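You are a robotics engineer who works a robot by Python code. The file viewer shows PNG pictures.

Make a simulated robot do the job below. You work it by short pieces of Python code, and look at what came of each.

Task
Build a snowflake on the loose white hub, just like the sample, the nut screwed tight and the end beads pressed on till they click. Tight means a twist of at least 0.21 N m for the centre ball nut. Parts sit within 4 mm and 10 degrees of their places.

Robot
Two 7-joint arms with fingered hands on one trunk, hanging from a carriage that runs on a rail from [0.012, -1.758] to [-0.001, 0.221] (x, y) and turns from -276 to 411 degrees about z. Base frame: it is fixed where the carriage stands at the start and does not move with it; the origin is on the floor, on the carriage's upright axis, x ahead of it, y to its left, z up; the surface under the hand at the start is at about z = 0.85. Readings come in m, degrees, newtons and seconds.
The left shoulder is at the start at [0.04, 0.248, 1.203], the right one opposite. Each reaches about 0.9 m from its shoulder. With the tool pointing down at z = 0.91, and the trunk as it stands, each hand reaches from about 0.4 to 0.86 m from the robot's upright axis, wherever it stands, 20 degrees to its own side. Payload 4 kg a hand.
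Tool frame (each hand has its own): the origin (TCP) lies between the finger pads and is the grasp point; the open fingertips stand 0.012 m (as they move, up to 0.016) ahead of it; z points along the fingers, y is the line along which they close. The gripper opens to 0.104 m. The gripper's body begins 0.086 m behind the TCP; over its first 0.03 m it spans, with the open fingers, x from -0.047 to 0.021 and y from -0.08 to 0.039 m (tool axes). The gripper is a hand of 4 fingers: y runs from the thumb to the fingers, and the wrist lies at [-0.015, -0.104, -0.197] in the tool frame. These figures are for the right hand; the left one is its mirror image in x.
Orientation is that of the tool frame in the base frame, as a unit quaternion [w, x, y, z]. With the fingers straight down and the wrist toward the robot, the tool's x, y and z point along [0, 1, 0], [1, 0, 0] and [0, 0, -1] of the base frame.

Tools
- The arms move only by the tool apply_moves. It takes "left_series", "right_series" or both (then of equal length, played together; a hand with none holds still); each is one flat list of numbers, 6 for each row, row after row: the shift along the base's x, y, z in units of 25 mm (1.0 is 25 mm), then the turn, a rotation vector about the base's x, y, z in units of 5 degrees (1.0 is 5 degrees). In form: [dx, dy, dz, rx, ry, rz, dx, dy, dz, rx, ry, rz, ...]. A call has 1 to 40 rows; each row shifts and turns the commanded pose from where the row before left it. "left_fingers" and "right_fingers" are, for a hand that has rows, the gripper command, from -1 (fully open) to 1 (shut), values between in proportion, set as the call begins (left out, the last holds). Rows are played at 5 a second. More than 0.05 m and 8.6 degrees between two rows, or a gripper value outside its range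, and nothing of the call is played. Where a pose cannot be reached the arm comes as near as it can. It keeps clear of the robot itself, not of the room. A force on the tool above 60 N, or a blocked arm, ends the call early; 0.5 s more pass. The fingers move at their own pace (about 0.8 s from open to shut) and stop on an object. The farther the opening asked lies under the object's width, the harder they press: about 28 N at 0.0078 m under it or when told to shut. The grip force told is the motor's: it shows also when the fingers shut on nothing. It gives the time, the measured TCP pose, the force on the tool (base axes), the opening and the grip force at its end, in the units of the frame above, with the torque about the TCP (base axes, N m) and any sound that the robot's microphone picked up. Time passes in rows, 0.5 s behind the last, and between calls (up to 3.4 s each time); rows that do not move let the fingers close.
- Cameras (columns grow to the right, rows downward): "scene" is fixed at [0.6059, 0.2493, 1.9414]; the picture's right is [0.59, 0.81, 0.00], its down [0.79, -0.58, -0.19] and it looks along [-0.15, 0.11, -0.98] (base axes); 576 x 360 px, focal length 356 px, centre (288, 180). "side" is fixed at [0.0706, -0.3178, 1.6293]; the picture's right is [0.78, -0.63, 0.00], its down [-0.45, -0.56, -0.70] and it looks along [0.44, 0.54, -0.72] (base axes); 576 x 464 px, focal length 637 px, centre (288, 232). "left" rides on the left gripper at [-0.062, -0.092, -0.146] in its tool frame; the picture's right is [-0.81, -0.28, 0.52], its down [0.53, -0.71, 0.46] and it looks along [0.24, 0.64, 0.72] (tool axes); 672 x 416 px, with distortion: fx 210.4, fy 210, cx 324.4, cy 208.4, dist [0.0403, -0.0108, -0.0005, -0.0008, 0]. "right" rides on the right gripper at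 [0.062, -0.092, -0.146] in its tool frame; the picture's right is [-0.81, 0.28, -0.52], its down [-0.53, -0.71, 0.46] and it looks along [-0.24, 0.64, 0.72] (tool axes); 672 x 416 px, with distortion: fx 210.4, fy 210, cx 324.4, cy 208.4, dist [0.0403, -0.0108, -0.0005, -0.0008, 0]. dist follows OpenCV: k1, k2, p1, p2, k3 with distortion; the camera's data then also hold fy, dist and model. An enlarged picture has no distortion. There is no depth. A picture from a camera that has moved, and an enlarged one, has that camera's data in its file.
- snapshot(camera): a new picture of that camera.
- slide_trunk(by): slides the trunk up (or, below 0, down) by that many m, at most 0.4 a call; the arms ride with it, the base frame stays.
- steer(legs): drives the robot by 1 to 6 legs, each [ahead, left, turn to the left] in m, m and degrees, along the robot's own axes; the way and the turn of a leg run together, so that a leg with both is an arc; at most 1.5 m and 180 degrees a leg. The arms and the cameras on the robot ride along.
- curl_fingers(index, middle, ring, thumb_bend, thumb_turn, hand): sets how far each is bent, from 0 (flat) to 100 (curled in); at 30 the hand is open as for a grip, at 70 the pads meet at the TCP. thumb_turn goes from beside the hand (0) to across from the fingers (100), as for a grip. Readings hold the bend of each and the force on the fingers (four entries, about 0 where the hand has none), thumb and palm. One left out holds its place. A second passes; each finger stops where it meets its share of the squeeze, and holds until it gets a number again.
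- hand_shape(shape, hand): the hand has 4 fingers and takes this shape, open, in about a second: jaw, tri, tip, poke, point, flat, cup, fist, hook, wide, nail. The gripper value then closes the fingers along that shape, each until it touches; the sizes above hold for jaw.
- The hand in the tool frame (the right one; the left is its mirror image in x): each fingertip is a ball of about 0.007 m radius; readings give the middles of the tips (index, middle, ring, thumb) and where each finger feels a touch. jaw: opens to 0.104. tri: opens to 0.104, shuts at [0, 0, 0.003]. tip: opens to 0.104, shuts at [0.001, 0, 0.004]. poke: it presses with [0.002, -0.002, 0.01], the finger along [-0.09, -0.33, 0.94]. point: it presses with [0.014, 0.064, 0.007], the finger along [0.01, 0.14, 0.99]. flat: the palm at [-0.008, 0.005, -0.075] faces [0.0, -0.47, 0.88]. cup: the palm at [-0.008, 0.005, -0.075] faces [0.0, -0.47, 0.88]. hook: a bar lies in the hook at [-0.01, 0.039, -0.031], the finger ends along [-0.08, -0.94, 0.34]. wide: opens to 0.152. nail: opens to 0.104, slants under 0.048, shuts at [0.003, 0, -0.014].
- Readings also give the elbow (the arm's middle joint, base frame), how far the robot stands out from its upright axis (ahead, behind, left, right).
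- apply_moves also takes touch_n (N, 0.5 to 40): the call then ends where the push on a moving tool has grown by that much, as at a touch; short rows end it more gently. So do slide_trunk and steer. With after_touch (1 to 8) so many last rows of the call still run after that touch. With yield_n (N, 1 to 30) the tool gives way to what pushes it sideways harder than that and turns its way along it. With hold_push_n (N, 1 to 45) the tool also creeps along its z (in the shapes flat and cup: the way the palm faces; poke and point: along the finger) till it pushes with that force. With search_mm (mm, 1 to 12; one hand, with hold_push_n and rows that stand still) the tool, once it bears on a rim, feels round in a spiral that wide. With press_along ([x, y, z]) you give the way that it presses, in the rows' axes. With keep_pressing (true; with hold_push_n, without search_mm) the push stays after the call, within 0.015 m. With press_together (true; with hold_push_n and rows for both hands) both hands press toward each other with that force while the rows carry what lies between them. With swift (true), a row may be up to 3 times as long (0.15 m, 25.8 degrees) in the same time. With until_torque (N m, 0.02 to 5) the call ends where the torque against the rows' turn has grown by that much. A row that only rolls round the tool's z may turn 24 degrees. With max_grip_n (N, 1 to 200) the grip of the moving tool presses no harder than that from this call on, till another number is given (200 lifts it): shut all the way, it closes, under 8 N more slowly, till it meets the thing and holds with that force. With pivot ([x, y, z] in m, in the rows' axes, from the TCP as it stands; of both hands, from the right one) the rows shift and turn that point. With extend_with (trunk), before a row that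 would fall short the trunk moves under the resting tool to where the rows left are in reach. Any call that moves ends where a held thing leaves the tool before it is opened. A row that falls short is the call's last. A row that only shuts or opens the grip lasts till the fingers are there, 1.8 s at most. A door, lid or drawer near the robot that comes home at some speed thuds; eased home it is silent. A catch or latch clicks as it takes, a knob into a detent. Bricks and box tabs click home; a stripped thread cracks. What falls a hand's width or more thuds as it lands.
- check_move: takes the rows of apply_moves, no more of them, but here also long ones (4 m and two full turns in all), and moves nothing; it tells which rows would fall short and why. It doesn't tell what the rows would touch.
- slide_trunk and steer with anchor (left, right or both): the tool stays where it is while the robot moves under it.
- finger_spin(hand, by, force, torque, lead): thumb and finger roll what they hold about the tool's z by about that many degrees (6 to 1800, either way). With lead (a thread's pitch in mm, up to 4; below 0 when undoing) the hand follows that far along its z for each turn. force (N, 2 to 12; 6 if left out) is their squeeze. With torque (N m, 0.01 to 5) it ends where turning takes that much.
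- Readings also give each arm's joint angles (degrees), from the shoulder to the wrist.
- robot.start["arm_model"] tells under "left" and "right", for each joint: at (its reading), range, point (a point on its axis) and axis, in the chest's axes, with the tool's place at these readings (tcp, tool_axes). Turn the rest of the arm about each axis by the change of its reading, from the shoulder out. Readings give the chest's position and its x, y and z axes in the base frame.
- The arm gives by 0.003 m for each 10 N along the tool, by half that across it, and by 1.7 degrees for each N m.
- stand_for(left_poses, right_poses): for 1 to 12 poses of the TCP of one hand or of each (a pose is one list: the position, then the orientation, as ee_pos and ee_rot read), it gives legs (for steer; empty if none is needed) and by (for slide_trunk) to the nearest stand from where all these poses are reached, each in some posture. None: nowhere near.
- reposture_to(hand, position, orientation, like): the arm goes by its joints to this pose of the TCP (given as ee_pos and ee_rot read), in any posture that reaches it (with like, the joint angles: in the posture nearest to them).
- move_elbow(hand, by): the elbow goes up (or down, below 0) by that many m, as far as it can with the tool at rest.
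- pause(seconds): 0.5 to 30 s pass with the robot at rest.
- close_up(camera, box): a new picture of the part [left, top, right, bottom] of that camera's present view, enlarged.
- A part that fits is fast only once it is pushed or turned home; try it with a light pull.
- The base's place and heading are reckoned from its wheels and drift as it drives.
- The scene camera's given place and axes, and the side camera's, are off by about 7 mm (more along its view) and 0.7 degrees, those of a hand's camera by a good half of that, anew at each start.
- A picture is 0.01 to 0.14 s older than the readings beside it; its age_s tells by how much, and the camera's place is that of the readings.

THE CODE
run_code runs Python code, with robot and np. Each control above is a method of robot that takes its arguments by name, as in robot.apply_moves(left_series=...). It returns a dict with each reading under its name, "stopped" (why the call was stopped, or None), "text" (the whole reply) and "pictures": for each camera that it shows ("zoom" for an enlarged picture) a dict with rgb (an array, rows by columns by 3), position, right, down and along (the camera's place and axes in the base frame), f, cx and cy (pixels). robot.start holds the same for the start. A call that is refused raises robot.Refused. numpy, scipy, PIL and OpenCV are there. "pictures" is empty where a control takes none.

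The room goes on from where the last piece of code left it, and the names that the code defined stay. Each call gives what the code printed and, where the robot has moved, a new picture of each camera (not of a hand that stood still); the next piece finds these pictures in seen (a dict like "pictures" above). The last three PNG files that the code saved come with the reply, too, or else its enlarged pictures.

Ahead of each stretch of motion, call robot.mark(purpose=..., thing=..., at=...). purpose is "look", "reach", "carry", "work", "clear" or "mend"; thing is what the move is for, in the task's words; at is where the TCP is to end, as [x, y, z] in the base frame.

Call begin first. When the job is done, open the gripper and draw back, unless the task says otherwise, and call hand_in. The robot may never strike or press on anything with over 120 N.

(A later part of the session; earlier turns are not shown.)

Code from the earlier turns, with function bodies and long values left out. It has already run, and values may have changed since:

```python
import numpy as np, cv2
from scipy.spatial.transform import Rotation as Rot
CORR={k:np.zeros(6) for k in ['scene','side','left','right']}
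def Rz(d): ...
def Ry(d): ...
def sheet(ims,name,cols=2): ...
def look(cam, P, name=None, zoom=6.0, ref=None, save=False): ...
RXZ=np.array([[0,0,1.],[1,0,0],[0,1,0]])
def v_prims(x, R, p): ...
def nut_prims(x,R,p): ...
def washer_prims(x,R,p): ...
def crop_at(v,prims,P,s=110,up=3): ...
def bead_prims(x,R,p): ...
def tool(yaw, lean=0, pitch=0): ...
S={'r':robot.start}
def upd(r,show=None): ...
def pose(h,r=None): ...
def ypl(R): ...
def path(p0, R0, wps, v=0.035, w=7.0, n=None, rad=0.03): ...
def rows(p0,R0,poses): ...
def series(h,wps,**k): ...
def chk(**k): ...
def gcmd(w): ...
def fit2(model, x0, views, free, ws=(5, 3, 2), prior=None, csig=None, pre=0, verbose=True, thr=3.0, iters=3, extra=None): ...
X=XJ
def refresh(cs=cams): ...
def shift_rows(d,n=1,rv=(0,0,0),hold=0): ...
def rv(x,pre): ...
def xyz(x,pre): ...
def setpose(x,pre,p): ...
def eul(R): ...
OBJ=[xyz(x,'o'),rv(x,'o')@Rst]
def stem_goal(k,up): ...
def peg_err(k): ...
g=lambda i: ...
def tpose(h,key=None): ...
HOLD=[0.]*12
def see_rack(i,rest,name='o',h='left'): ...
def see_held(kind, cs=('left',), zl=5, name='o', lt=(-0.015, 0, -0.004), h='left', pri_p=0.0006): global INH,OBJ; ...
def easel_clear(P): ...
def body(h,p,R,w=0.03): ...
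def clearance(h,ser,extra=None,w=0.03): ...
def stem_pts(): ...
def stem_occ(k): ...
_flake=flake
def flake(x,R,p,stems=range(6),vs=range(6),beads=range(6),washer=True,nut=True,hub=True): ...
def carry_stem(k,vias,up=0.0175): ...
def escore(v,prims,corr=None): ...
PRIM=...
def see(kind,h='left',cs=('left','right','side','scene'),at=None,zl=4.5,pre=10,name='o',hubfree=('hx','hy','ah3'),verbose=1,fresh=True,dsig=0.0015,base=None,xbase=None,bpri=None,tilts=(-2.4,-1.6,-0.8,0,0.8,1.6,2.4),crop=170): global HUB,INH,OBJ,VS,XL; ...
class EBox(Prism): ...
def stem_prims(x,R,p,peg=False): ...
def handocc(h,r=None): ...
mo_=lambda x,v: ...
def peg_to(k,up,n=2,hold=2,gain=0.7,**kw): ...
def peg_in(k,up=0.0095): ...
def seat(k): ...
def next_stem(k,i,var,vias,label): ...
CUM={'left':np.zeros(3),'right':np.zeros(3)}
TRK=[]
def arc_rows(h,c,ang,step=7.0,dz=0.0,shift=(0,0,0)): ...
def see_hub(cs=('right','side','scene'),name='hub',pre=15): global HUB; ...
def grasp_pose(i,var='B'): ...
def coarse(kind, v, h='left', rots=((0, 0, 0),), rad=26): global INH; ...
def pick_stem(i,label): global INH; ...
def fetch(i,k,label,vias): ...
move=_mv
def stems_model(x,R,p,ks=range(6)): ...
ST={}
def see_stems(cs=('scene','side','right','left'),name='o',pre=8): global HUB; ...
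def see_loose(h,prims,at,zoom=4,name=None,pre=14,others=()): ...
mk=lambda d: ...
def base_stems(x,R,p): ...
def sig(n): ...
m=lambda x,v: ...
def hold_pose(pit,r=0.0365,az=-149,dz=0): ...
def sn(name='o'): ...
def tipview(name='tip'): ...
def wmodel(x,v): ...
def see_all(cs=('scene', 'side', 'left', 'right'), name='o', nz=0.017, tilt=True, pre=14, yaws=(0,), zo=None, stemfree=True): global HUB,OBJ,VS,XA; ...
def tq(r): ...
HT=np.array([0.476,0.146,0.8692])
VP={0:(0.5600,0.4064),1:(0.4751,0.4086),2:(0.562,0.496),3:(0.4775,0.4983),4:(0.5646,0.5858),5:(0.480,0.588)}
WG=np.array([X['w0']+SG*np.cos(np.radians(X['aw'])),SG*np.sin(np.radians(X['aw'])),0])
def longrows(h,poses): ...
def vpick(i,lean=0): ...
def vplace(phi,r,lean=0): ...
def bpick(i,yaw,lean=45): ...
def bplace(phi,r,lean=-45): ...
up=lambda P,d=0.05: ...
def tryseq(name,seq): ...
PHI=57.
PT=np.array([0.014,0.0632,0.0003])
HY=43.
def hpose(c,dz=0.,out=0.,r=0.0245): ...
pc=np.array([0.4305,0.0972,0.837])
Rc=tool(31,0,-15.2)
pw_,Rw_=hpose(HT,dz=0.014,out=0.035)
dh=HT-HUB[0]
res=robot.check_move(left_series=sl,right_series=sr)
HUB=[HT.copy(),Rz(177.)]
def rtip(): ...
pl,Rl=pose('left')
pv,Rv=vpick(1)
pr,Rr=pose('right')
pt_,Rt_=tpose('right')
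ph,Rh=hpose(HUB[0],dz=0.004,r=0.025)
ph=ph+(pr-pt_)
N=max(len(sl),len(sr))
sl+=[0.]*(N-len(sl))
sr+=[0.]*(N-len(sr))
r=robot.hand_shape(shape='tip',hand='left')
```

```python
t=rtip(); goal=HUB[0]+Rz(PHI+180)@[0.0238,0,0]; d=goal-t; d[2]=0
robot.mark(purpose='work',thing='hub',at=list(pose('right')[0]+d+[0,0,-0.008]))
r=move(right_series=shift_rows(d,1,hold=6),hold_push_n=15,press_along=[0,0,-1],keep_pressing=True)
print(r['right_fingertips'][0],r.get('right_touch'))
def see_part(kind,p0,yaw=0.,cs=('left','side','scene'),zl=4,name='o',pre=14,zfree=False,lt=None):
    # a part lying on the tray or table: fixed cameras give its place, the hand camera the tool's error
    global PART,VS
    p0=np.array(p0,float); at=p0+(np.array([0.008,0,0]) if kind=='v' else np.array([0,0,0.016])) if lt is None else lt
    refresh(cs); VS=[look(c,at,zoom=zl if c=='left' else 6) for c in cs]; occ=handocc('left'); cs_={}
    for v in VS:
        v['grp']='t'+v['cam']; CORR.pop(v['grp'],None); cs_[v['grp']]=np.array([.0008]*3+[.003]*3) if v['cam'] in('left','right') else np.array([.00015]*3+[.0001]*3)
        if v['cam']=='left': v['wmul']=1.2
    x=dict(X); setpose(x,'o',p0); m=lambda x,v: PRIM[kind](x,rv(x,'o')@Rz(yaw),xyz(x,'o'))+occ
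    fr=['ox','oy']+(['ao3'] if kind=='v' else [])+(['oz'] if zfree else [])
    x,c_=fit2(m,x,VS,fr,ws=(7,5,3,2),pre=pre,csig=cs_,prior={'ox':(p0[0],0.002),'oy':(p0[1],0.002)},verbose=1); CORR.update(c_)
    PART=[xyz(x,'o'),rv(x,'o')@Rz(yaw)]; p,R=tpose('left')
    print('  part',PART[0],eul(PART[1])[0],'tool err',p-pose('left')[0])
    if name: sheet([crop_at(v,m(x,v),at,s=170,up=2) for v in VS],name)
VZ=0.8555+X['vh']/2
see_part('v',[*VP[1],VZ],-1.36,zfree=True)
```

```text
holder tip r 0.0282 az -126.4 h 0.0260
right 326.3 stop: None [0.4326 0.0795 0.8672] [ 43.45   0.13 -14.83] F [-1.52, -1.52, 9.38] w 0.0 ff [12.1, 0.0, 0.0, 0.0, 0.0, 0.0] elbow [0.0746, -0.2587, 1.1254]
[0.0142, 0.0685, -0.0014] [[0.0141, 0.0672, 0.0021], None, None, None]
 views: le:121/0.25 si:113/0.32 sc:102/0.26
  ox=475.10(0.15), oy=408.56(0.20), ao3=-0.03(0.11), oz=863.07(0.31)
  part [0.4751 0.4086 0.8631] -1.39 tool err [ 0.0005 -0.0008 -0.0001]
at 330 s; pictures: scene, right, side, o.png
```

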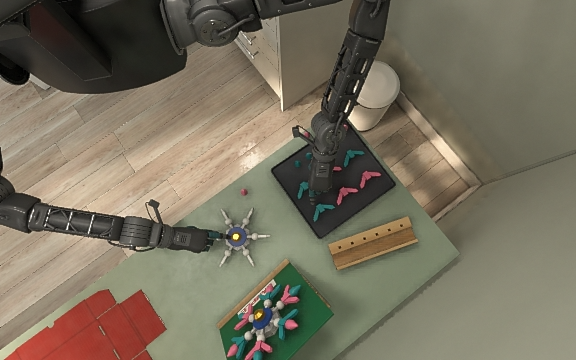

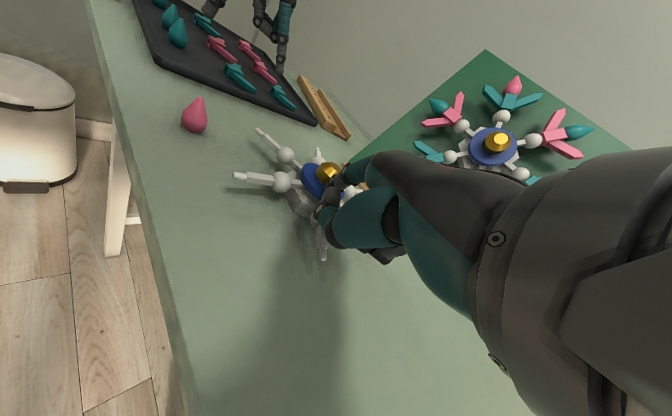

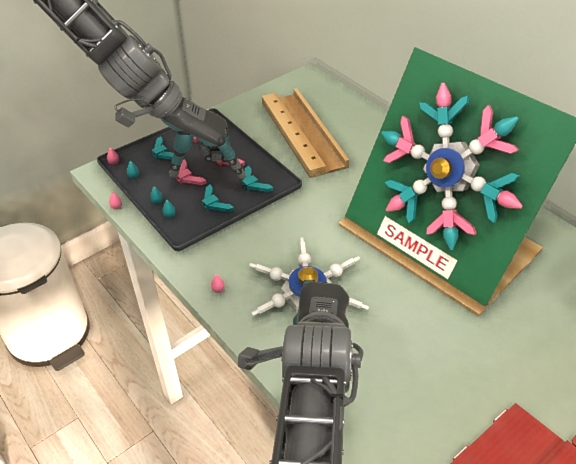

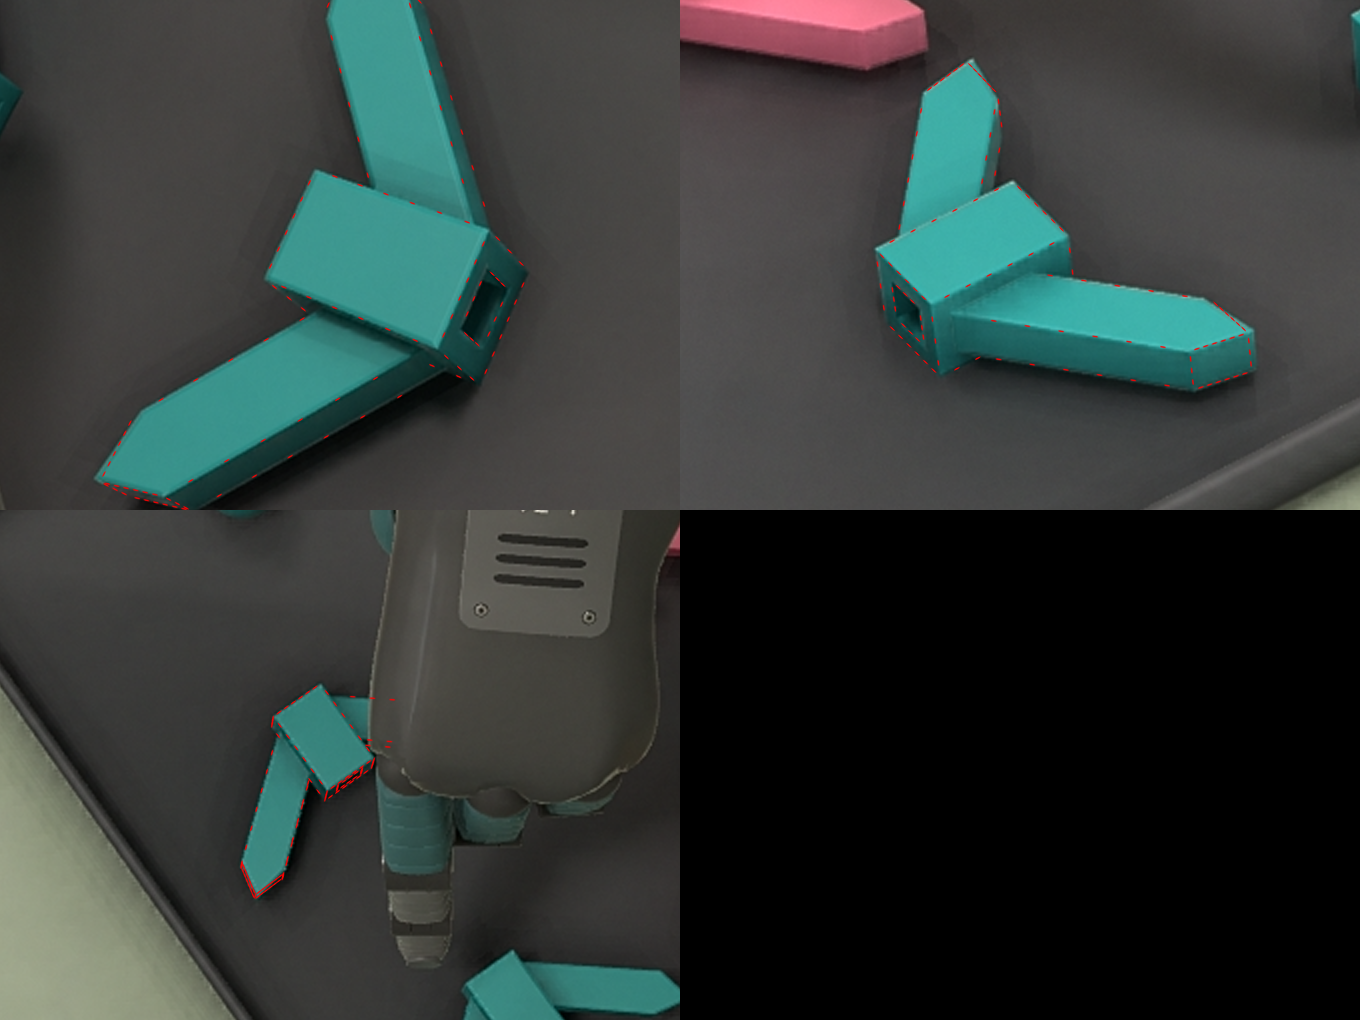

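```python
VT=np.array([-0.0007,0.0002,0.0054])
def v_goal():
    Rg=tool(eul(PART[1])[0]+X['aw']-90); pg=PART[0]+PART[1]@WG-Rg@VT
    pt,Rt=tpose('left'); p,R=pose('left')
    return p+(pg-pt),Rg
def v_check(name='o'):
    pt,Rt=see_loose('left',v_prims(X,PART[1],PART[0]),PART[0]+PART[1]@[0.004,0.005,0],zoom=3.5,name=name,pre=10)
    e=Rt.T@(PART[0]+PART[1]@WG-pt); print('  wing point in tool',e,'floor at',e[2]+X['vh']/2); return e,Rt
pg,Rg=v_goal(); p,R=pose('left'); print(pg)
robot.mark(purpose='reach',thing='teal V branch',at=list(pg))
dz=pg[2]-p[2]
sl=rows(p,R,[(np.r_[p[:2]+(pg-p)[:2]*min(1,f*3),p[2]+dz*f],Rg) for f in (0.06,0.18,0.34,0.52,0.72,0.88,0.97,1.0)])
r=move(left_series=sl+HOLD,left_fingers=gcmd(0.013))
print(r['left_fingertips'],r.get('left_touch'))
e,Rt=v_check()
```

```text
[0.4856 0.4322 0.8686]
left 334.2 stop: None [0.4824 0.431  0.8693] [-40.71  -0.3   -0.11] F [0.02, 0.13, 1.3] w 0.0126 ff [0.1, 0.1, 0.0, 0.0, 0.1, 0.1] elbow [0.2841, 0.7023, 1.3335]
[[0.0004, 0.0124, 0.0041], [0.0093, -0.0035, -0.0467], [0.0252, -0.0061, -0.0551], [0.0006, -0.0145, 0.0028]] None
 views: le:44/0.97
  
   tleft [ 1.83  0.3   0.19  0.27 -5.18  2.86] [0.46 0.43 0.55 2.45 2.33 2.46]
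  wing point in tool [-0.0002  0.0012  0.007 ] floor at 0.014312076812161546
at 334 s; pictures: scene, left, side, o.png
```

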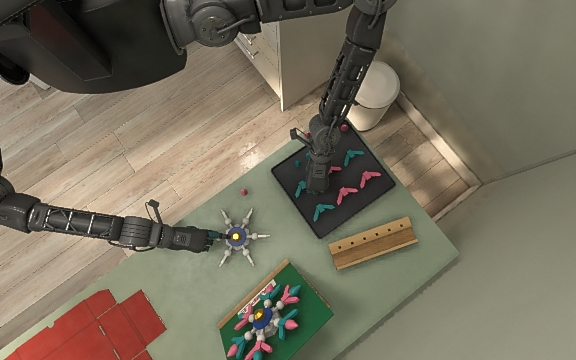

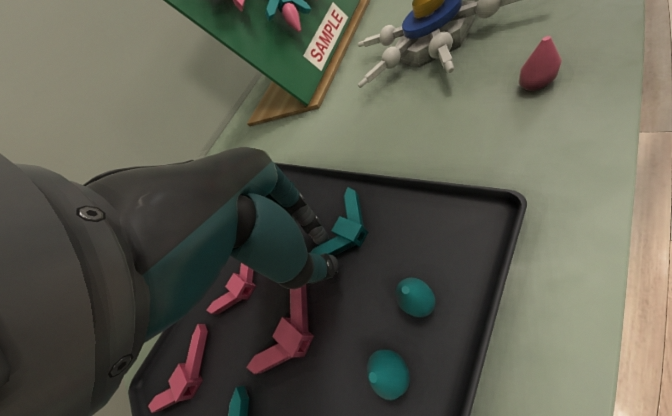

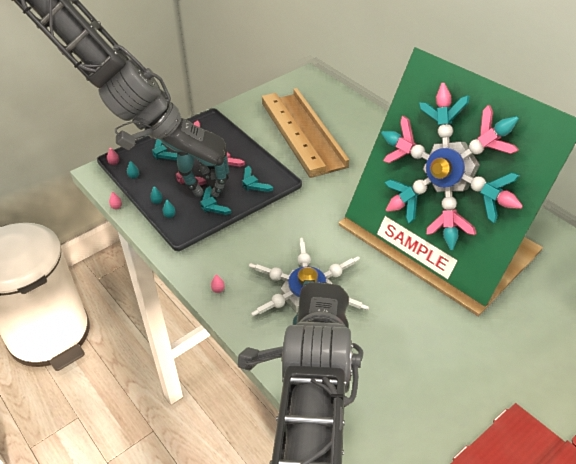

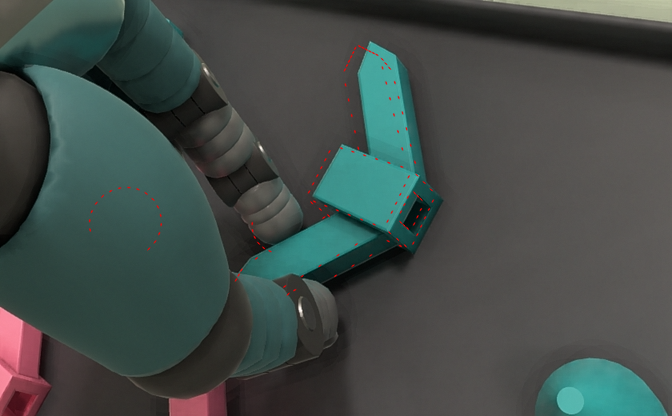

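```python
see_part('v',PART[0],eul(PART[1])[0]-3,cs=('left','side'),zl=3.5)
pt,Rt=tpose('left'); print(Rt.T@(PART[0]+PART[1]@WG-pt), ypl(Rt))
print(S['r']['left_force'],S['r']['left_joint angles'])
```

```text
views: le:99/0.21 si:104/0.37
  ox=469.69(0.21), oy=406.79(0.26), ao3=-1.22(0.13)
  part [0.4697 0.4068 0.8631] -5.61 tool err [-0.0004 -0.0011  0.0003]
[-0.0013  0.0012  0.0066] [-40.87  -0.36  -0.14]
[-1.4, 0.0, -0.9] [17.4, 96.5, -70.0, 120.5, 3.6, -14.7, 76.2]
at 334 s; pictures: o.png
```

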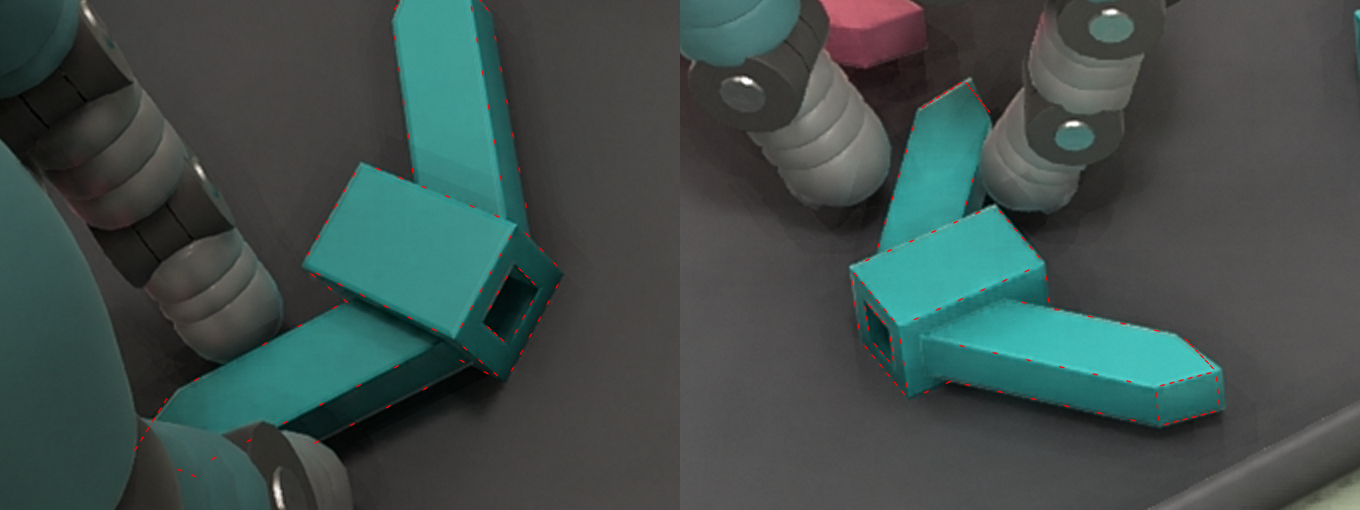

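```python
for h,t,s,o in TRK[-30:]:
    if h=='left': print(h,t,s and s[:20],np.round(o*1000,1))
```

```text
left 145.2 None [ 526.6  225.4 1016.8]
left 148.4 None [ 526.4  226.2 1019.2]
left 148.9 None [ 525.8  226.  1018.9]
left 152.2 None [ 525.9  226.1 1018.9]
left 155.0 None [ 525.4  226.4 1017.3]
left 157.2 None [ 527.2  227.3 1016.7]
left 159.2 None [ 526.3  226.6 1018.5]
left 270.2 None [ 515.   219.7 1017.9]
left 296.9 None [ 515.7  218.7 1018.3]
left 299.1 None [ 515.5  218.5 1018.1]
left 305.2 None [ 516.3  216.5 1018.2]
left 310.6 None [ 516.9  217.3 1018. ]
left 314.2 None [ 514.3  218.5 1018.7]
left 318.7 None [ 518.6  220.3 1016.9]
left 334.2 None [ 515.8  218.8 1017.5]
at 334 s; pictures: none, as the robot has not moved
```

```python
OFF={'left':np.array([0.5160,0.2186,1.0180])}
def cmd(h='left'): return CUM[h]+OFF[h]
robot.mark(purpose='reach',thing='teal V branch',at=list(pose('left')[0]+[0,0,-0.0017]))
d=Rt@np.array([0,0.0012,0.0016])
r=move(left_series=shift_rows(d,2,rv=(0,0,-3.8),hold=2),touch_n=3.5)
print(r['left_fingertips'],r.get('left_touch'))
see_part('v',PART[0],eul(PART[1])[0],cs=('left','side'),zl=3.5)
pt,Rt=tpose('left'); print(Rt.T@(PART[0]+PART[1]@WG-pt), ypl(Rt),'tpose-cmd',pt-cmd())
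```

```text
left 335.3 stop: None [0.4849 0.431  0.8678] [-44.35   0.06  -0.15] F [-0.03, -0.28, 0.38] w 0.0124 ff [0.0, 0.0, 0.1, 0.1, 0.1, 0.0] elbow [0.2829, 0.6996, 1.3333]
[[0.0004, 0.0124, 0.0041], [0.0093, -0.0035, -0.0467], [0.0252, -0.0061, -0.0551], [0.0006, -0.0145, 0.0028]] None
 views: le:97/0.22 si:110/0.37
  ox=469.50(0.21), oy=406.82(0.25), ao3=0.17(0.12)
  part [0.4695 0.4068 0.8631] -5.44 tool err [ 0.0007 -0.0012  0.0001]
[-0.0038 -0.0016  0.0048] [-44.42   0.02  -0.26] tpose-cmd [ 0.0021 -0.0002 -0.0003]
at 335 s; pictures: scene, left, side, o.png
```

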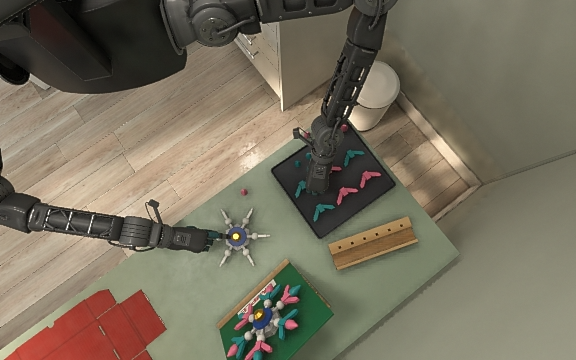

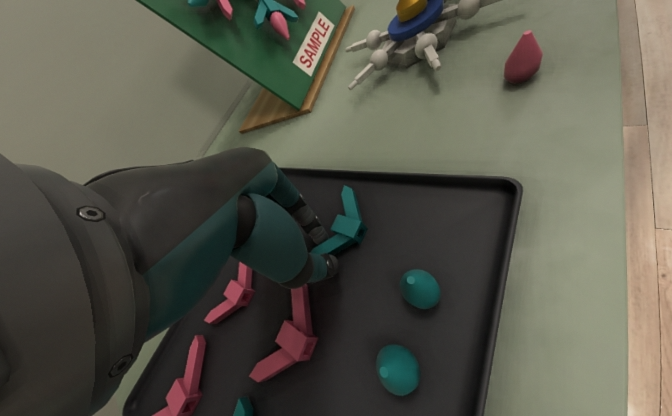

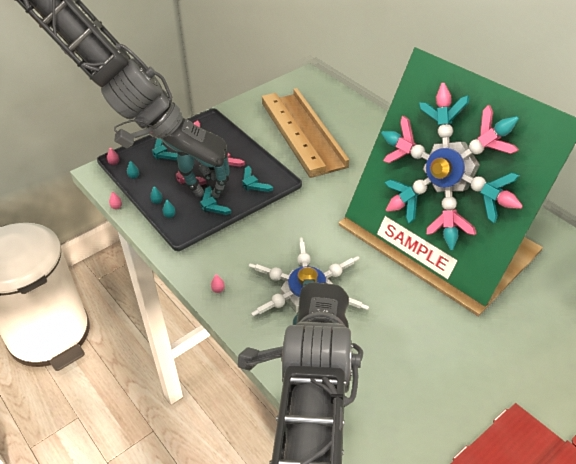

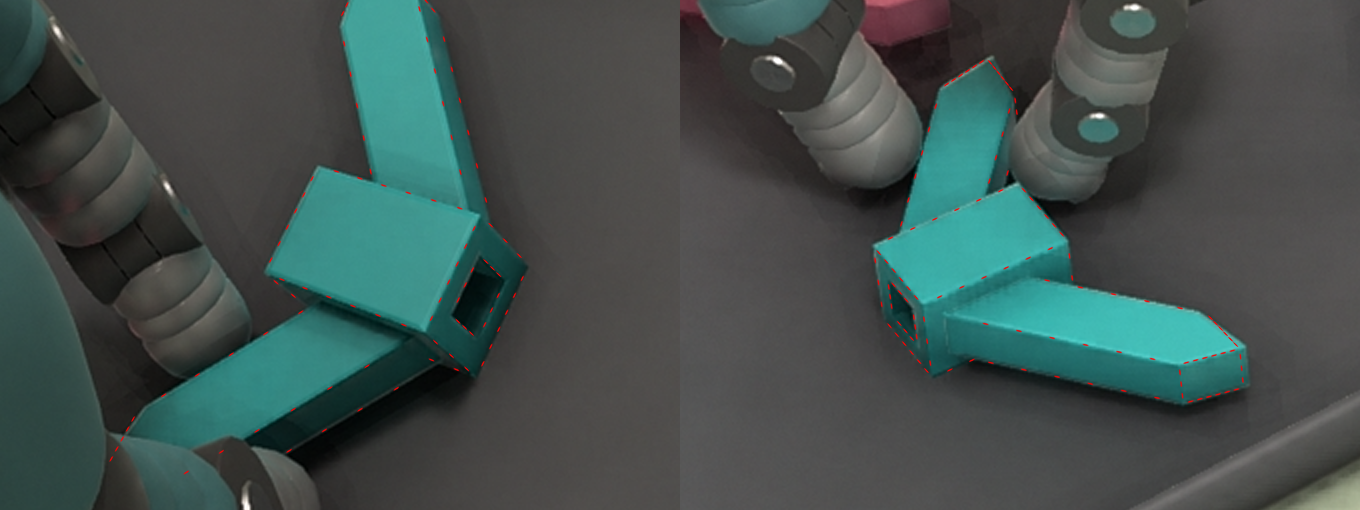

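```python
INH=[Rt.T@(PART[0]-pt),Rt.T@PART[1]]
r=move(left_series=[0.]*18,left_fingers=1,max_grip_n=10)
print(r['left_fingertips'][0],r['left_fingertips'][3],r.get('left_touch'))
see_held('v',zl=3.5,lt=(0.003,0,0),pri_p=0.0015)
```

```text
left 336.8 stop: None [0.4853 0.4298 0.8686] [-44.35   0.06  -0.15] F [-0.01, -0.05, 0.13] w 0.0049 ff [10.2, 0.0, 0.1, 0.1, 10.2, 0.0] elbow [0.2853, 0.6992, 1.3319]
[-0.0009, 0.0101, 0.0041] [-0.0002, -0.011, 0.0028] [[-0.0007, 0.0051, 0.0044], None, None, [-0.0005, -0.0059, 0.0036]]
 views: le:92/0.22
  ox=468.87(0.29), oy=406.38(0.16), oz=863.49(0.47), ao1=0.64(0.34), ao2=3.22(0.33), ao3=-2.46(0.15)
  held: in tool [-0.0282  0.0046  0.0051] ypr [-7.83  3.33  0.36]
at 337 s; pictures: scene, left, side, o.png
```

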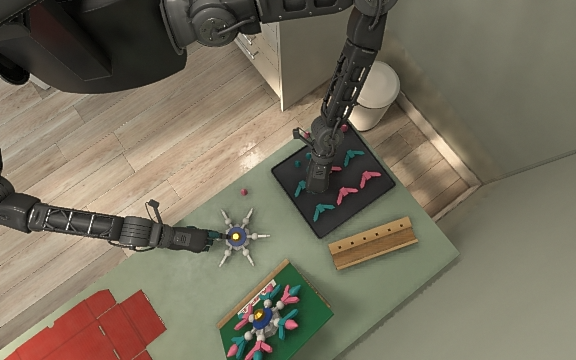

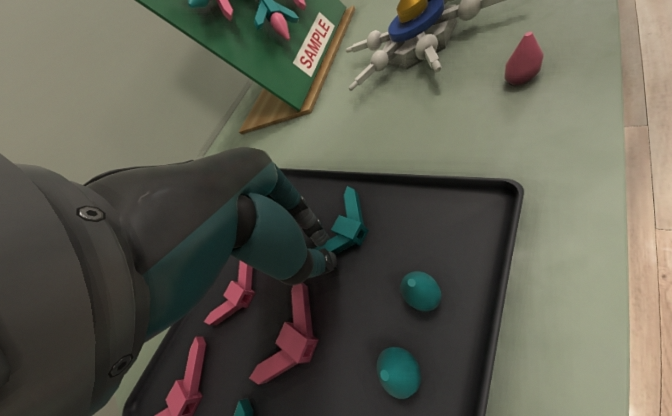

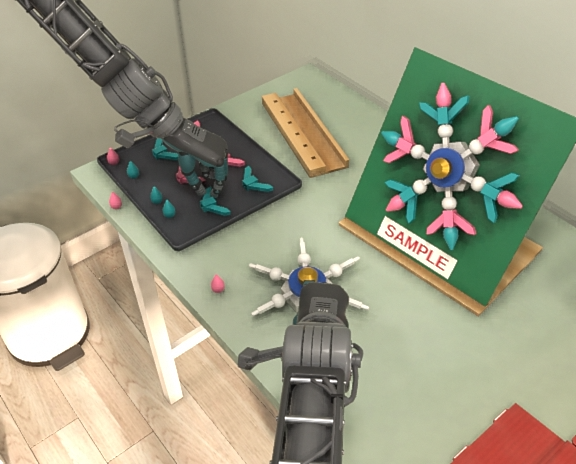

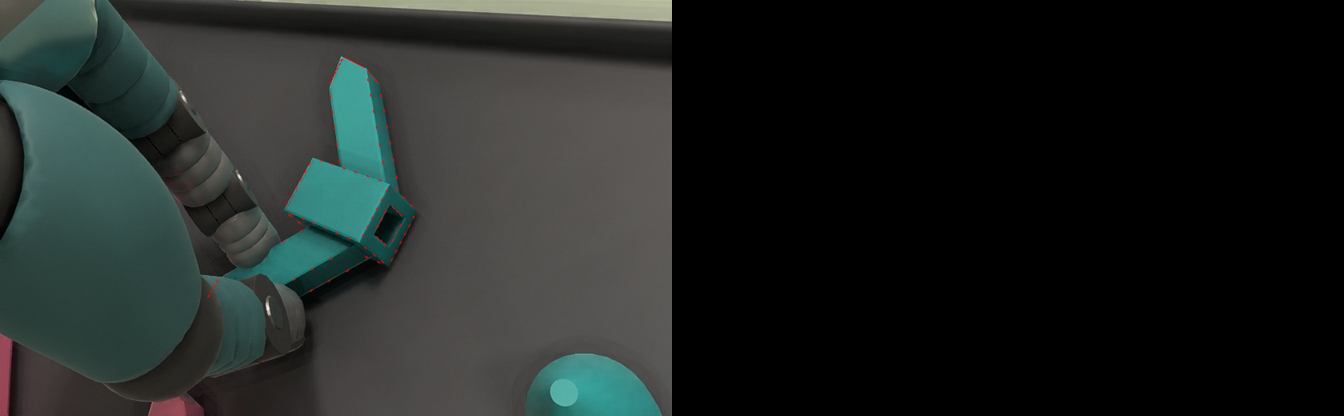

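```python
def stem_frame(k,x=None):
    x=x or {**X,**ST}; R,p=HUB[1],HUB[0]
    Rk=R@Rz(60*k); Rs_=Rk@Rz(x['ay%d'%k])@Ry(x['ap%d'%k]); piv=p+Rk@[x['dball']+X['pc'],0,0.0035+x['u%d'%k]]
    return piv-Rs_@[X['pc'],0,0],Rs_
inh_keep=[a.copy() for a in INH]
HUB=[HUB[0]+[0.003,0.003,0],HUB[1]]
see_all(cs=('scene','side','right'),nz=0.0148,tilt=False,stemfree=True,yaws=(0,-2,2)); rtip()
K=4
b,Rs_=stem_frame(K); print(b,eul(Rs_))
def tool_to(want):
    R=want[1]@INH[1].T; return want[0]-R@INH[0],R
pw,Rw=tool_to([b+Rs_@[0.0635,0,0],Rs_]); print(pw,ypl(Rw))
p0=cmd(); R0=pose('left')[1]
mid=Rot.from_matrix(R0)*Rot.from_rotvec(Rot.from_matrix(R0.T@Rw).as_rotvec()*0.1)
sl=rows(p0,R0,path(p0,R0,[(p0+[0,0,0.035],mid.as_matrix()),(pw+Rs_@[0.022,0,0]+[0,0,0.022],Rw),(pw,Rw)],v=0.028,rad=0.02))
print(len(sl)//6); clearance('left',sl,w=0.01); chk(left_series=sl+shift_rows(-Rs_[:,0]*0.042,2))
```

```text
hub [0.4804 0.1511 0.8692] [175.1   0.    0. ] normal [0. 0. 1.] 
  washer [0.55 0.05 6.98] nut [-0.21 -0.12 14.66] 
  yaw [-0.6  0.5 -1.2 -0.3  0.6  1.2] droop [-0.   0.2 -1.1 -1.1 -0.5 -0.4] lift mm [ 0.3  0.3 -0.8 -0.5 -0.2 -0.1]
  holder tip r 0.0229 az -124.1 h 0.0186
[0.5107 0.1951 0.8728] [55.73 -0.48  0.  ]
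[0.5325 0.2725 0.8791] [19.28  2.04 -3.44]
13
 easel clearance min 0.085 (row 12 of 13); hand body above table 0.046
 check: every row is in reach
left fingertips at the last pose, as now bent (base frame): [[0.519, 0.241, 0.875], [0.501, 0.243, 0.934], [0.492, 0.257, 0.942], [0.499, 0.235, 0.875]]
at 337 s; pictures: scene, side, o.png
```

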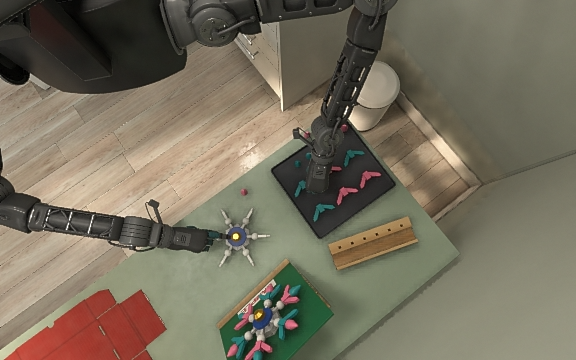

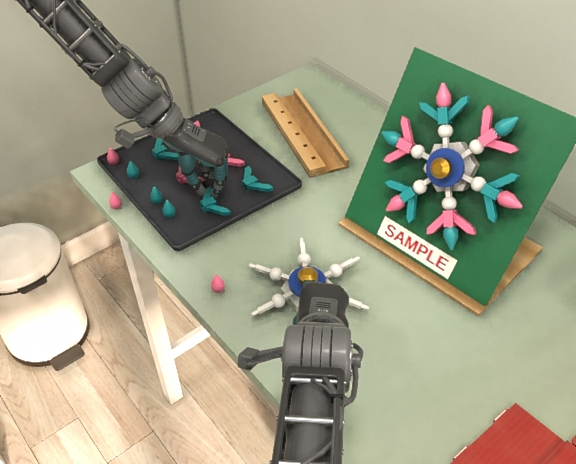

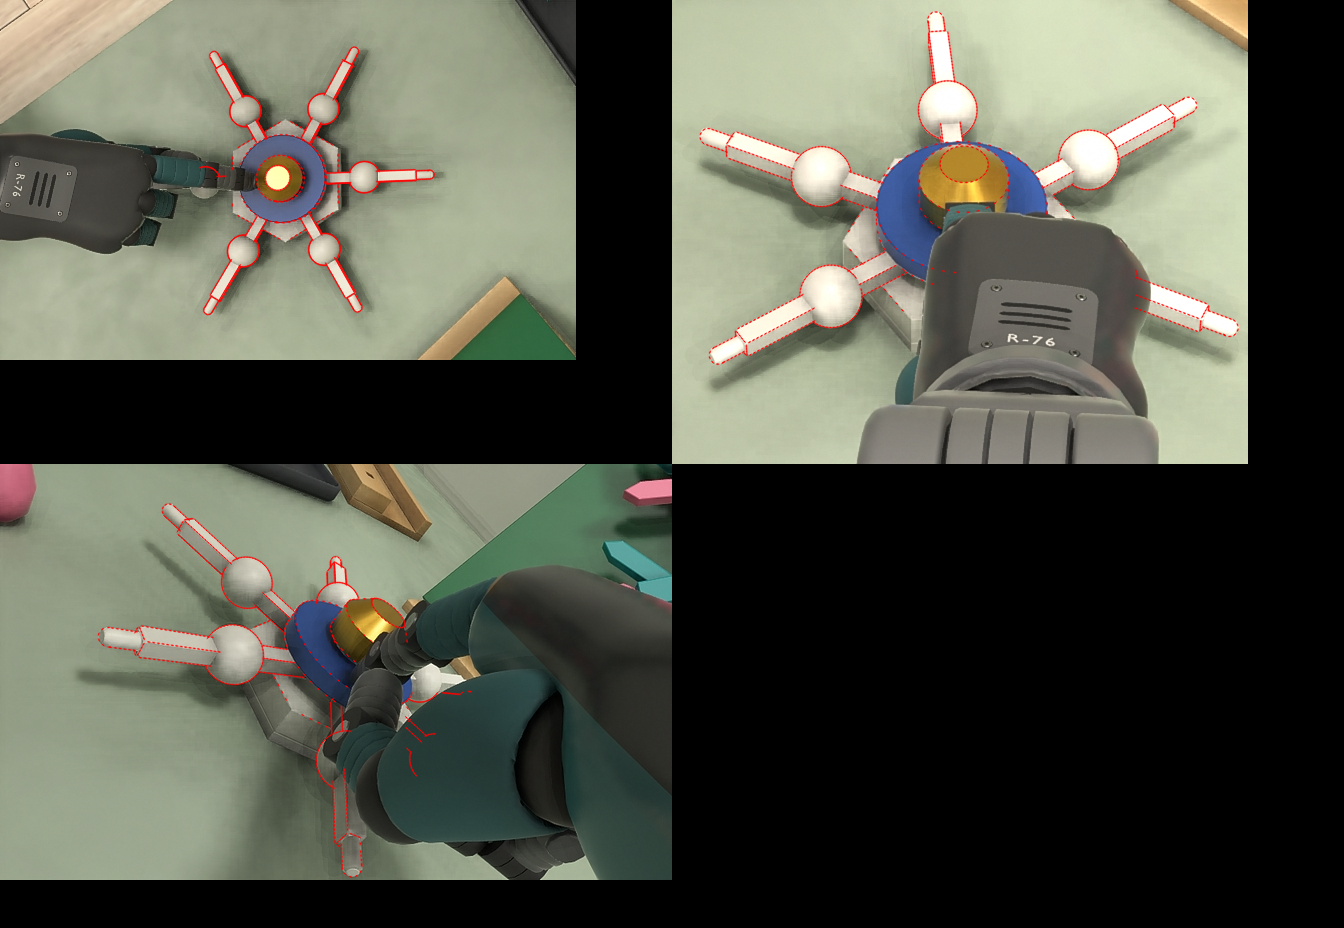

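```python
u=Rs_[:,0]
sl=rows(p0,R0,path(p0,R0,[(p0+[0,0,0.035],mid.as_matrix()),(pw+u*0.036+[0,0,0.02],Rw),(pw+u*0.018,Rw),(pw,Rw)],v=0.028,rad=0.012))
print(len(sl)//6)
robot.mark(purpose='carry',thing='teal V branch',at=list(pw))
r=move(left_series=sl+HOLD)
DONEV=[];DONEB=[]; VD={}; BD={}
def base_all(x,R,p):
    y=dict(x); y.update({k:v for k,v in ST.items() if k not in x or not x.get('_stfree')})
    pr=_flake(y,R,p,[],[],[],False,False)[:1]+washer_prims(y,R,p+R@[0.0005,0,0.007])+nut_prims(y,R,p+R@[-0.0002,-0.0001,0.0147])+stems_model(y,R,p)
    for k in range(6):
        if k in DONEV or k in DONEB:
            Rk=R@Rz(60*k); Rs_=Rk@Rz(y['ay%d'%k])@Ry(y['ap%d'%k]); b=p+Rk@[y['dball']+X['pc'],0,0.0035+y['u%d'%k]]-Rs_@[X['pc'],0,0]
            if k in DONEV: pr+=v_prims(y,Rs_,b+Rs_@[x.get('vd%d'%k,VD.get(k,0.0222)),0,0])
            if k in DONEB: pr+=bead_prims(y,Rs_@RXZ,b+Rs_@[x.get('bd%d'%k,BD.get(k,0.035)),0,0])
    return pr
def rel_v(k):
    b,Rs_=stem_frame(k); c=Rs_.T@(OBJ[0]-b); f=Rs_.T@(OBJ[0]+OBJ[1]@[-0.012,0,0]-b); e=eul(Rs_.T@OBJ[1])
    print('  V centre',np.round(c*1000,1),'mouth',np.round(f*1000,1),'ypr',e,'| tpose-cmd',np.round((tpose('left')[0]-cmd())*1000,1)); return c,f,e
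def sv(k,name='o',cs=('left','right','side','scene'),**kw):
    b,Rs_=stem_frame(k)
    see('v','left',cs=cs,at=b+Rs_@[0.032,0,0],base=base_all,zl=3.2,crop=200,name=name,verbose=kw.pop('verbose',1),**kw); return rel_v(k)
c,f,e=sv(K)
```

```text
13
left 340.3 stop: None [0.5347 0.2699 0.8787] [18.85  1.64 -3.48] F [-0.09, -0.18, 0.12] w 0.0055 ff [10.2, 0.0, 0.0, 0.0, 10.2, 0.0] elbow [0.3527, 0.579, 1.1406]
 views: le:267/0.39 ri:402/0.33 si:546/0.35 sc:859/0.26
  ox=546.93(0.16), oy=246.77(0.15), oz=873.19(0.09), ao1=2.60(0.23), ao2=-0.07(0.14), ao3=-0.16(0.10), odep=0.60(0.56), hx=480.59(0.13), hy=151.31(0.14), ah3=0.07(0.02)
  search -1.6 mm 0.0 deg (score 3.82 vs mean 2.83); hub [0.4806 0.1513 0.8692] [175.17   0.     0.  ] in tool [-0.0266  0.0063  0.0042]
  V centre [62.8 -1.  -0.1] mouth [50.8 -0.9 -0.5] ypr [-0.55 -1.72  1.16] | tpose-cmd [-0.4 -2.8 -1.3]
at 340 s; pictures: scene, right, left, side, o.png
```

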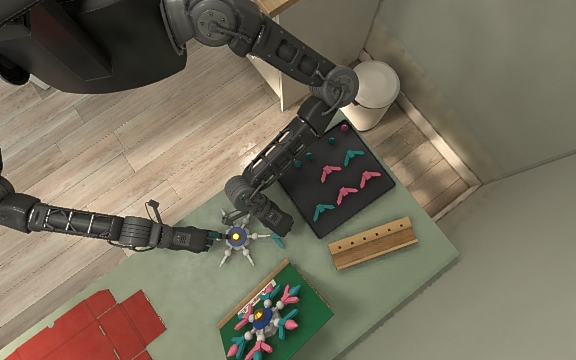

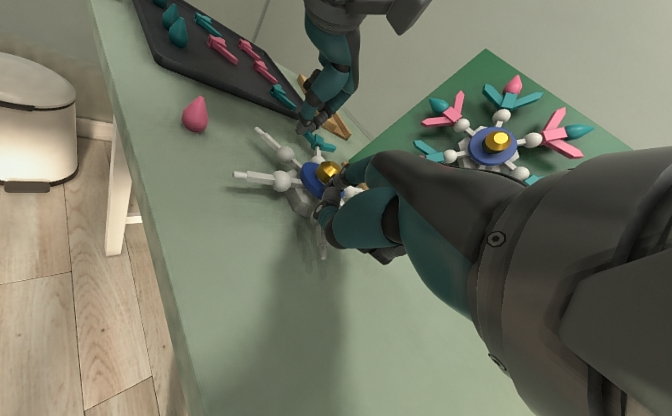

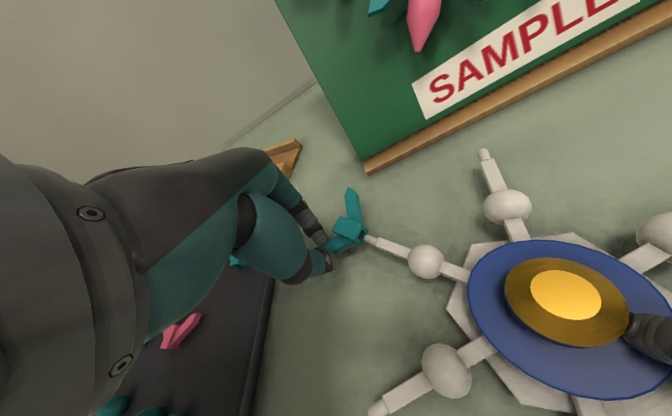

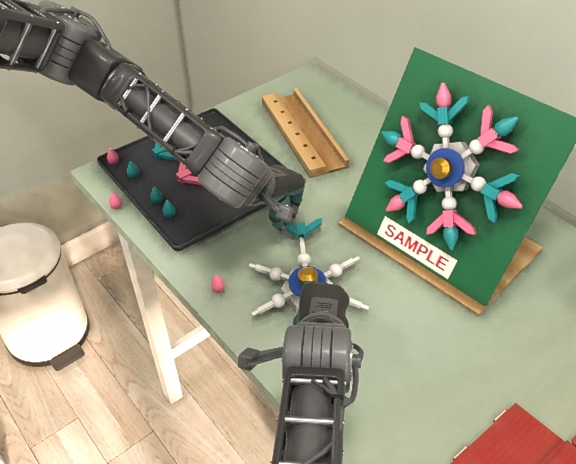

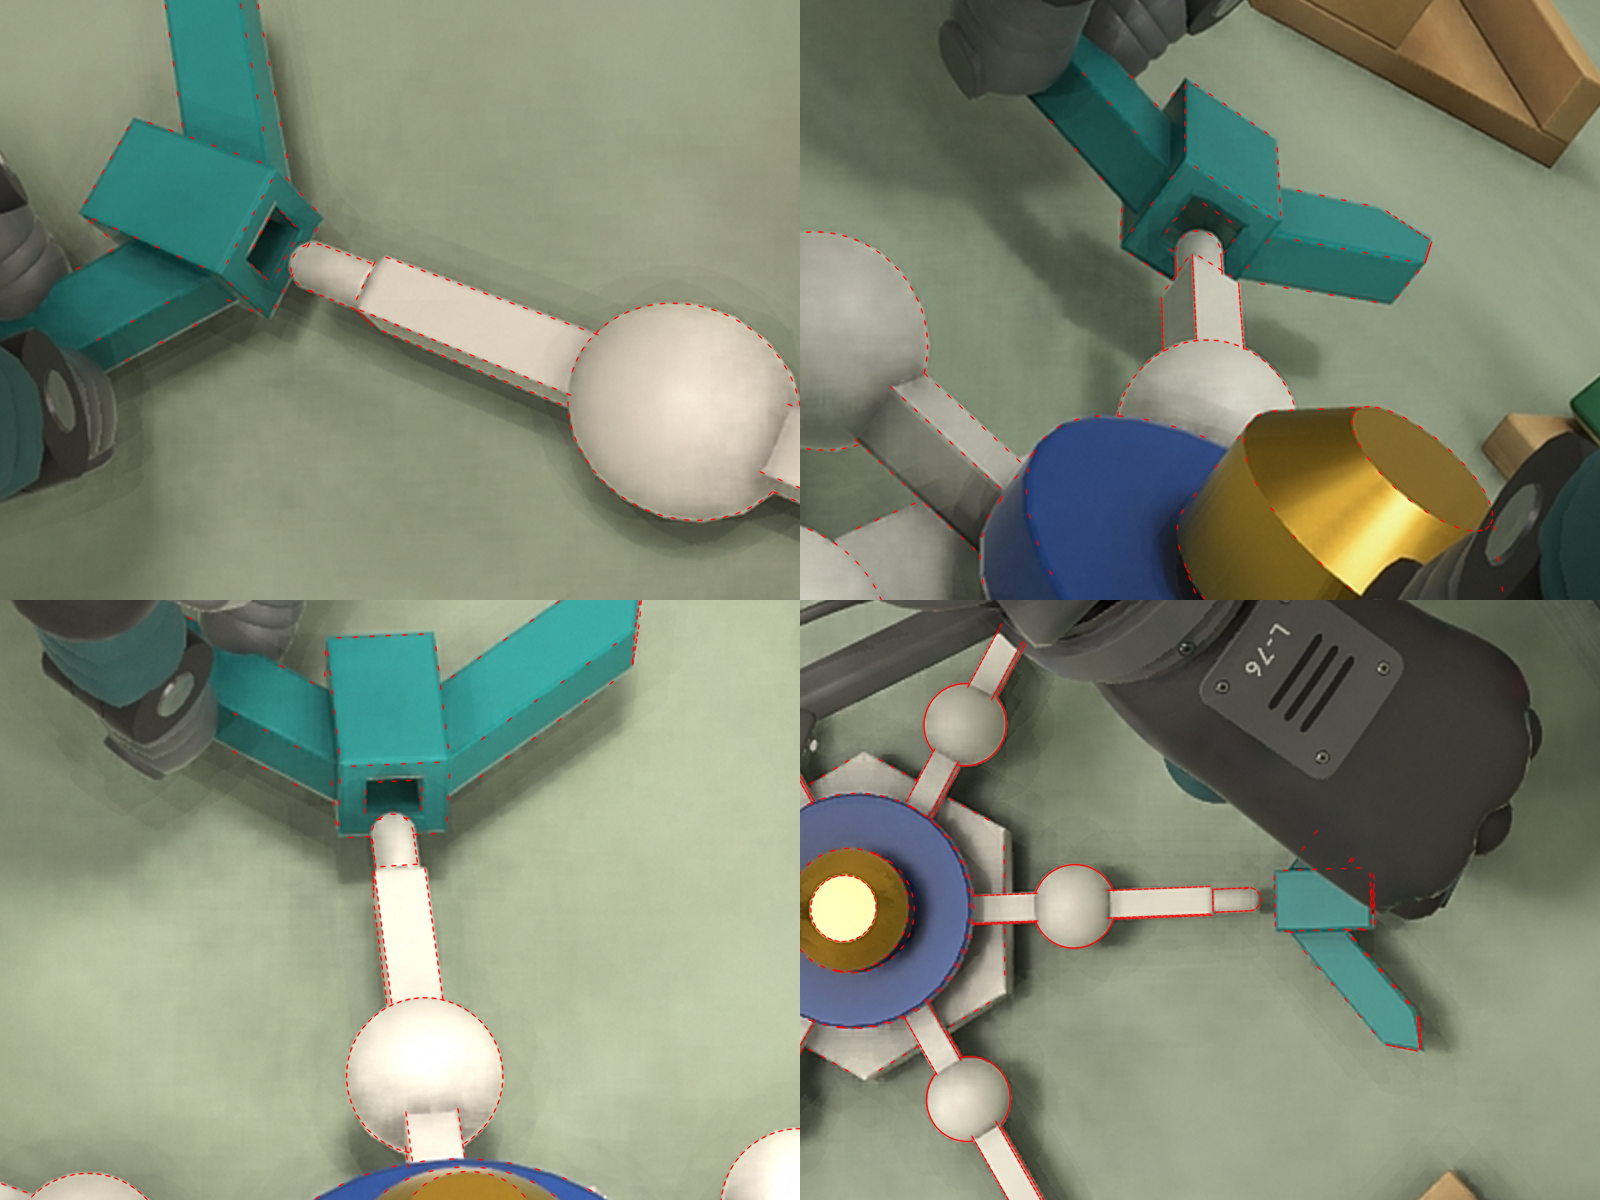

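```python
def obj_step(want,n,first=0.4,gain=1.0,rot=True,hold=2,axis=None):
    # rows that take the held part from its measured pose to the wanted one; sideways and angular errors go first
    p,R=tpose('left'); G=want[1]@OBJ[1].T if rot else np.eye(3)
    d=want[0]-OBJ[0]; ax=axis*(d@axis); lat=(d-ax)*gain; rvv=Rot.from_matrix(G).as_rotvec(); out=[]
    for i in range(n):
        f=(i+1)/n; g=min(1,f/first); Gi=Rot.from_rotvec(rvv*g).as_matrix()
        out.append((OBJ[0]+ax*f+lat*g+Gi@(p-OBJ[0]),Gi@R))
    return rows(p,R,out)+[0.]*6*hold
b,Rs_=stem_frame(K); u=Rs_[:,0]
robot.mark(purpose='carry',thing='teal V branch',at=list(pose('left')[0]-u*0.04))
r=move(left_series=obj_step([b+u*(0.0372+0.012),Rs_],5,first=0.3,axis=u),touch_n=3.0)
c,f,e=sv(K,verbose=0)
```

```text
left 342.2 stop: None [0.5245 0.2625 0.8779] [19.38  0.2  -2.66] F [-0.3, -0.06, -0.05] w 0.0055 ff [10.2, 0.0, 0.0, 0.0, 10.2, 0.1] elbow [0.3446, 0.5774, 1.1366]
  search -1.0 mm 0.0 deg (score 4.16 vs mean 3.00); hub [0.4804 0.1516 0.8692] [175.66   0.     0.  ] in tool [-0.0274  0.0032  0.0049]
  V centre [49.6  0.7 -0.7] mouth [37.6  0.8 -0.7] ypr [-0.2   0.31  0.26] | tpose-cmd [ 1.1  0.6 -1. ]
at 342 s; pictures: scene, right, left, side, o.png
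```

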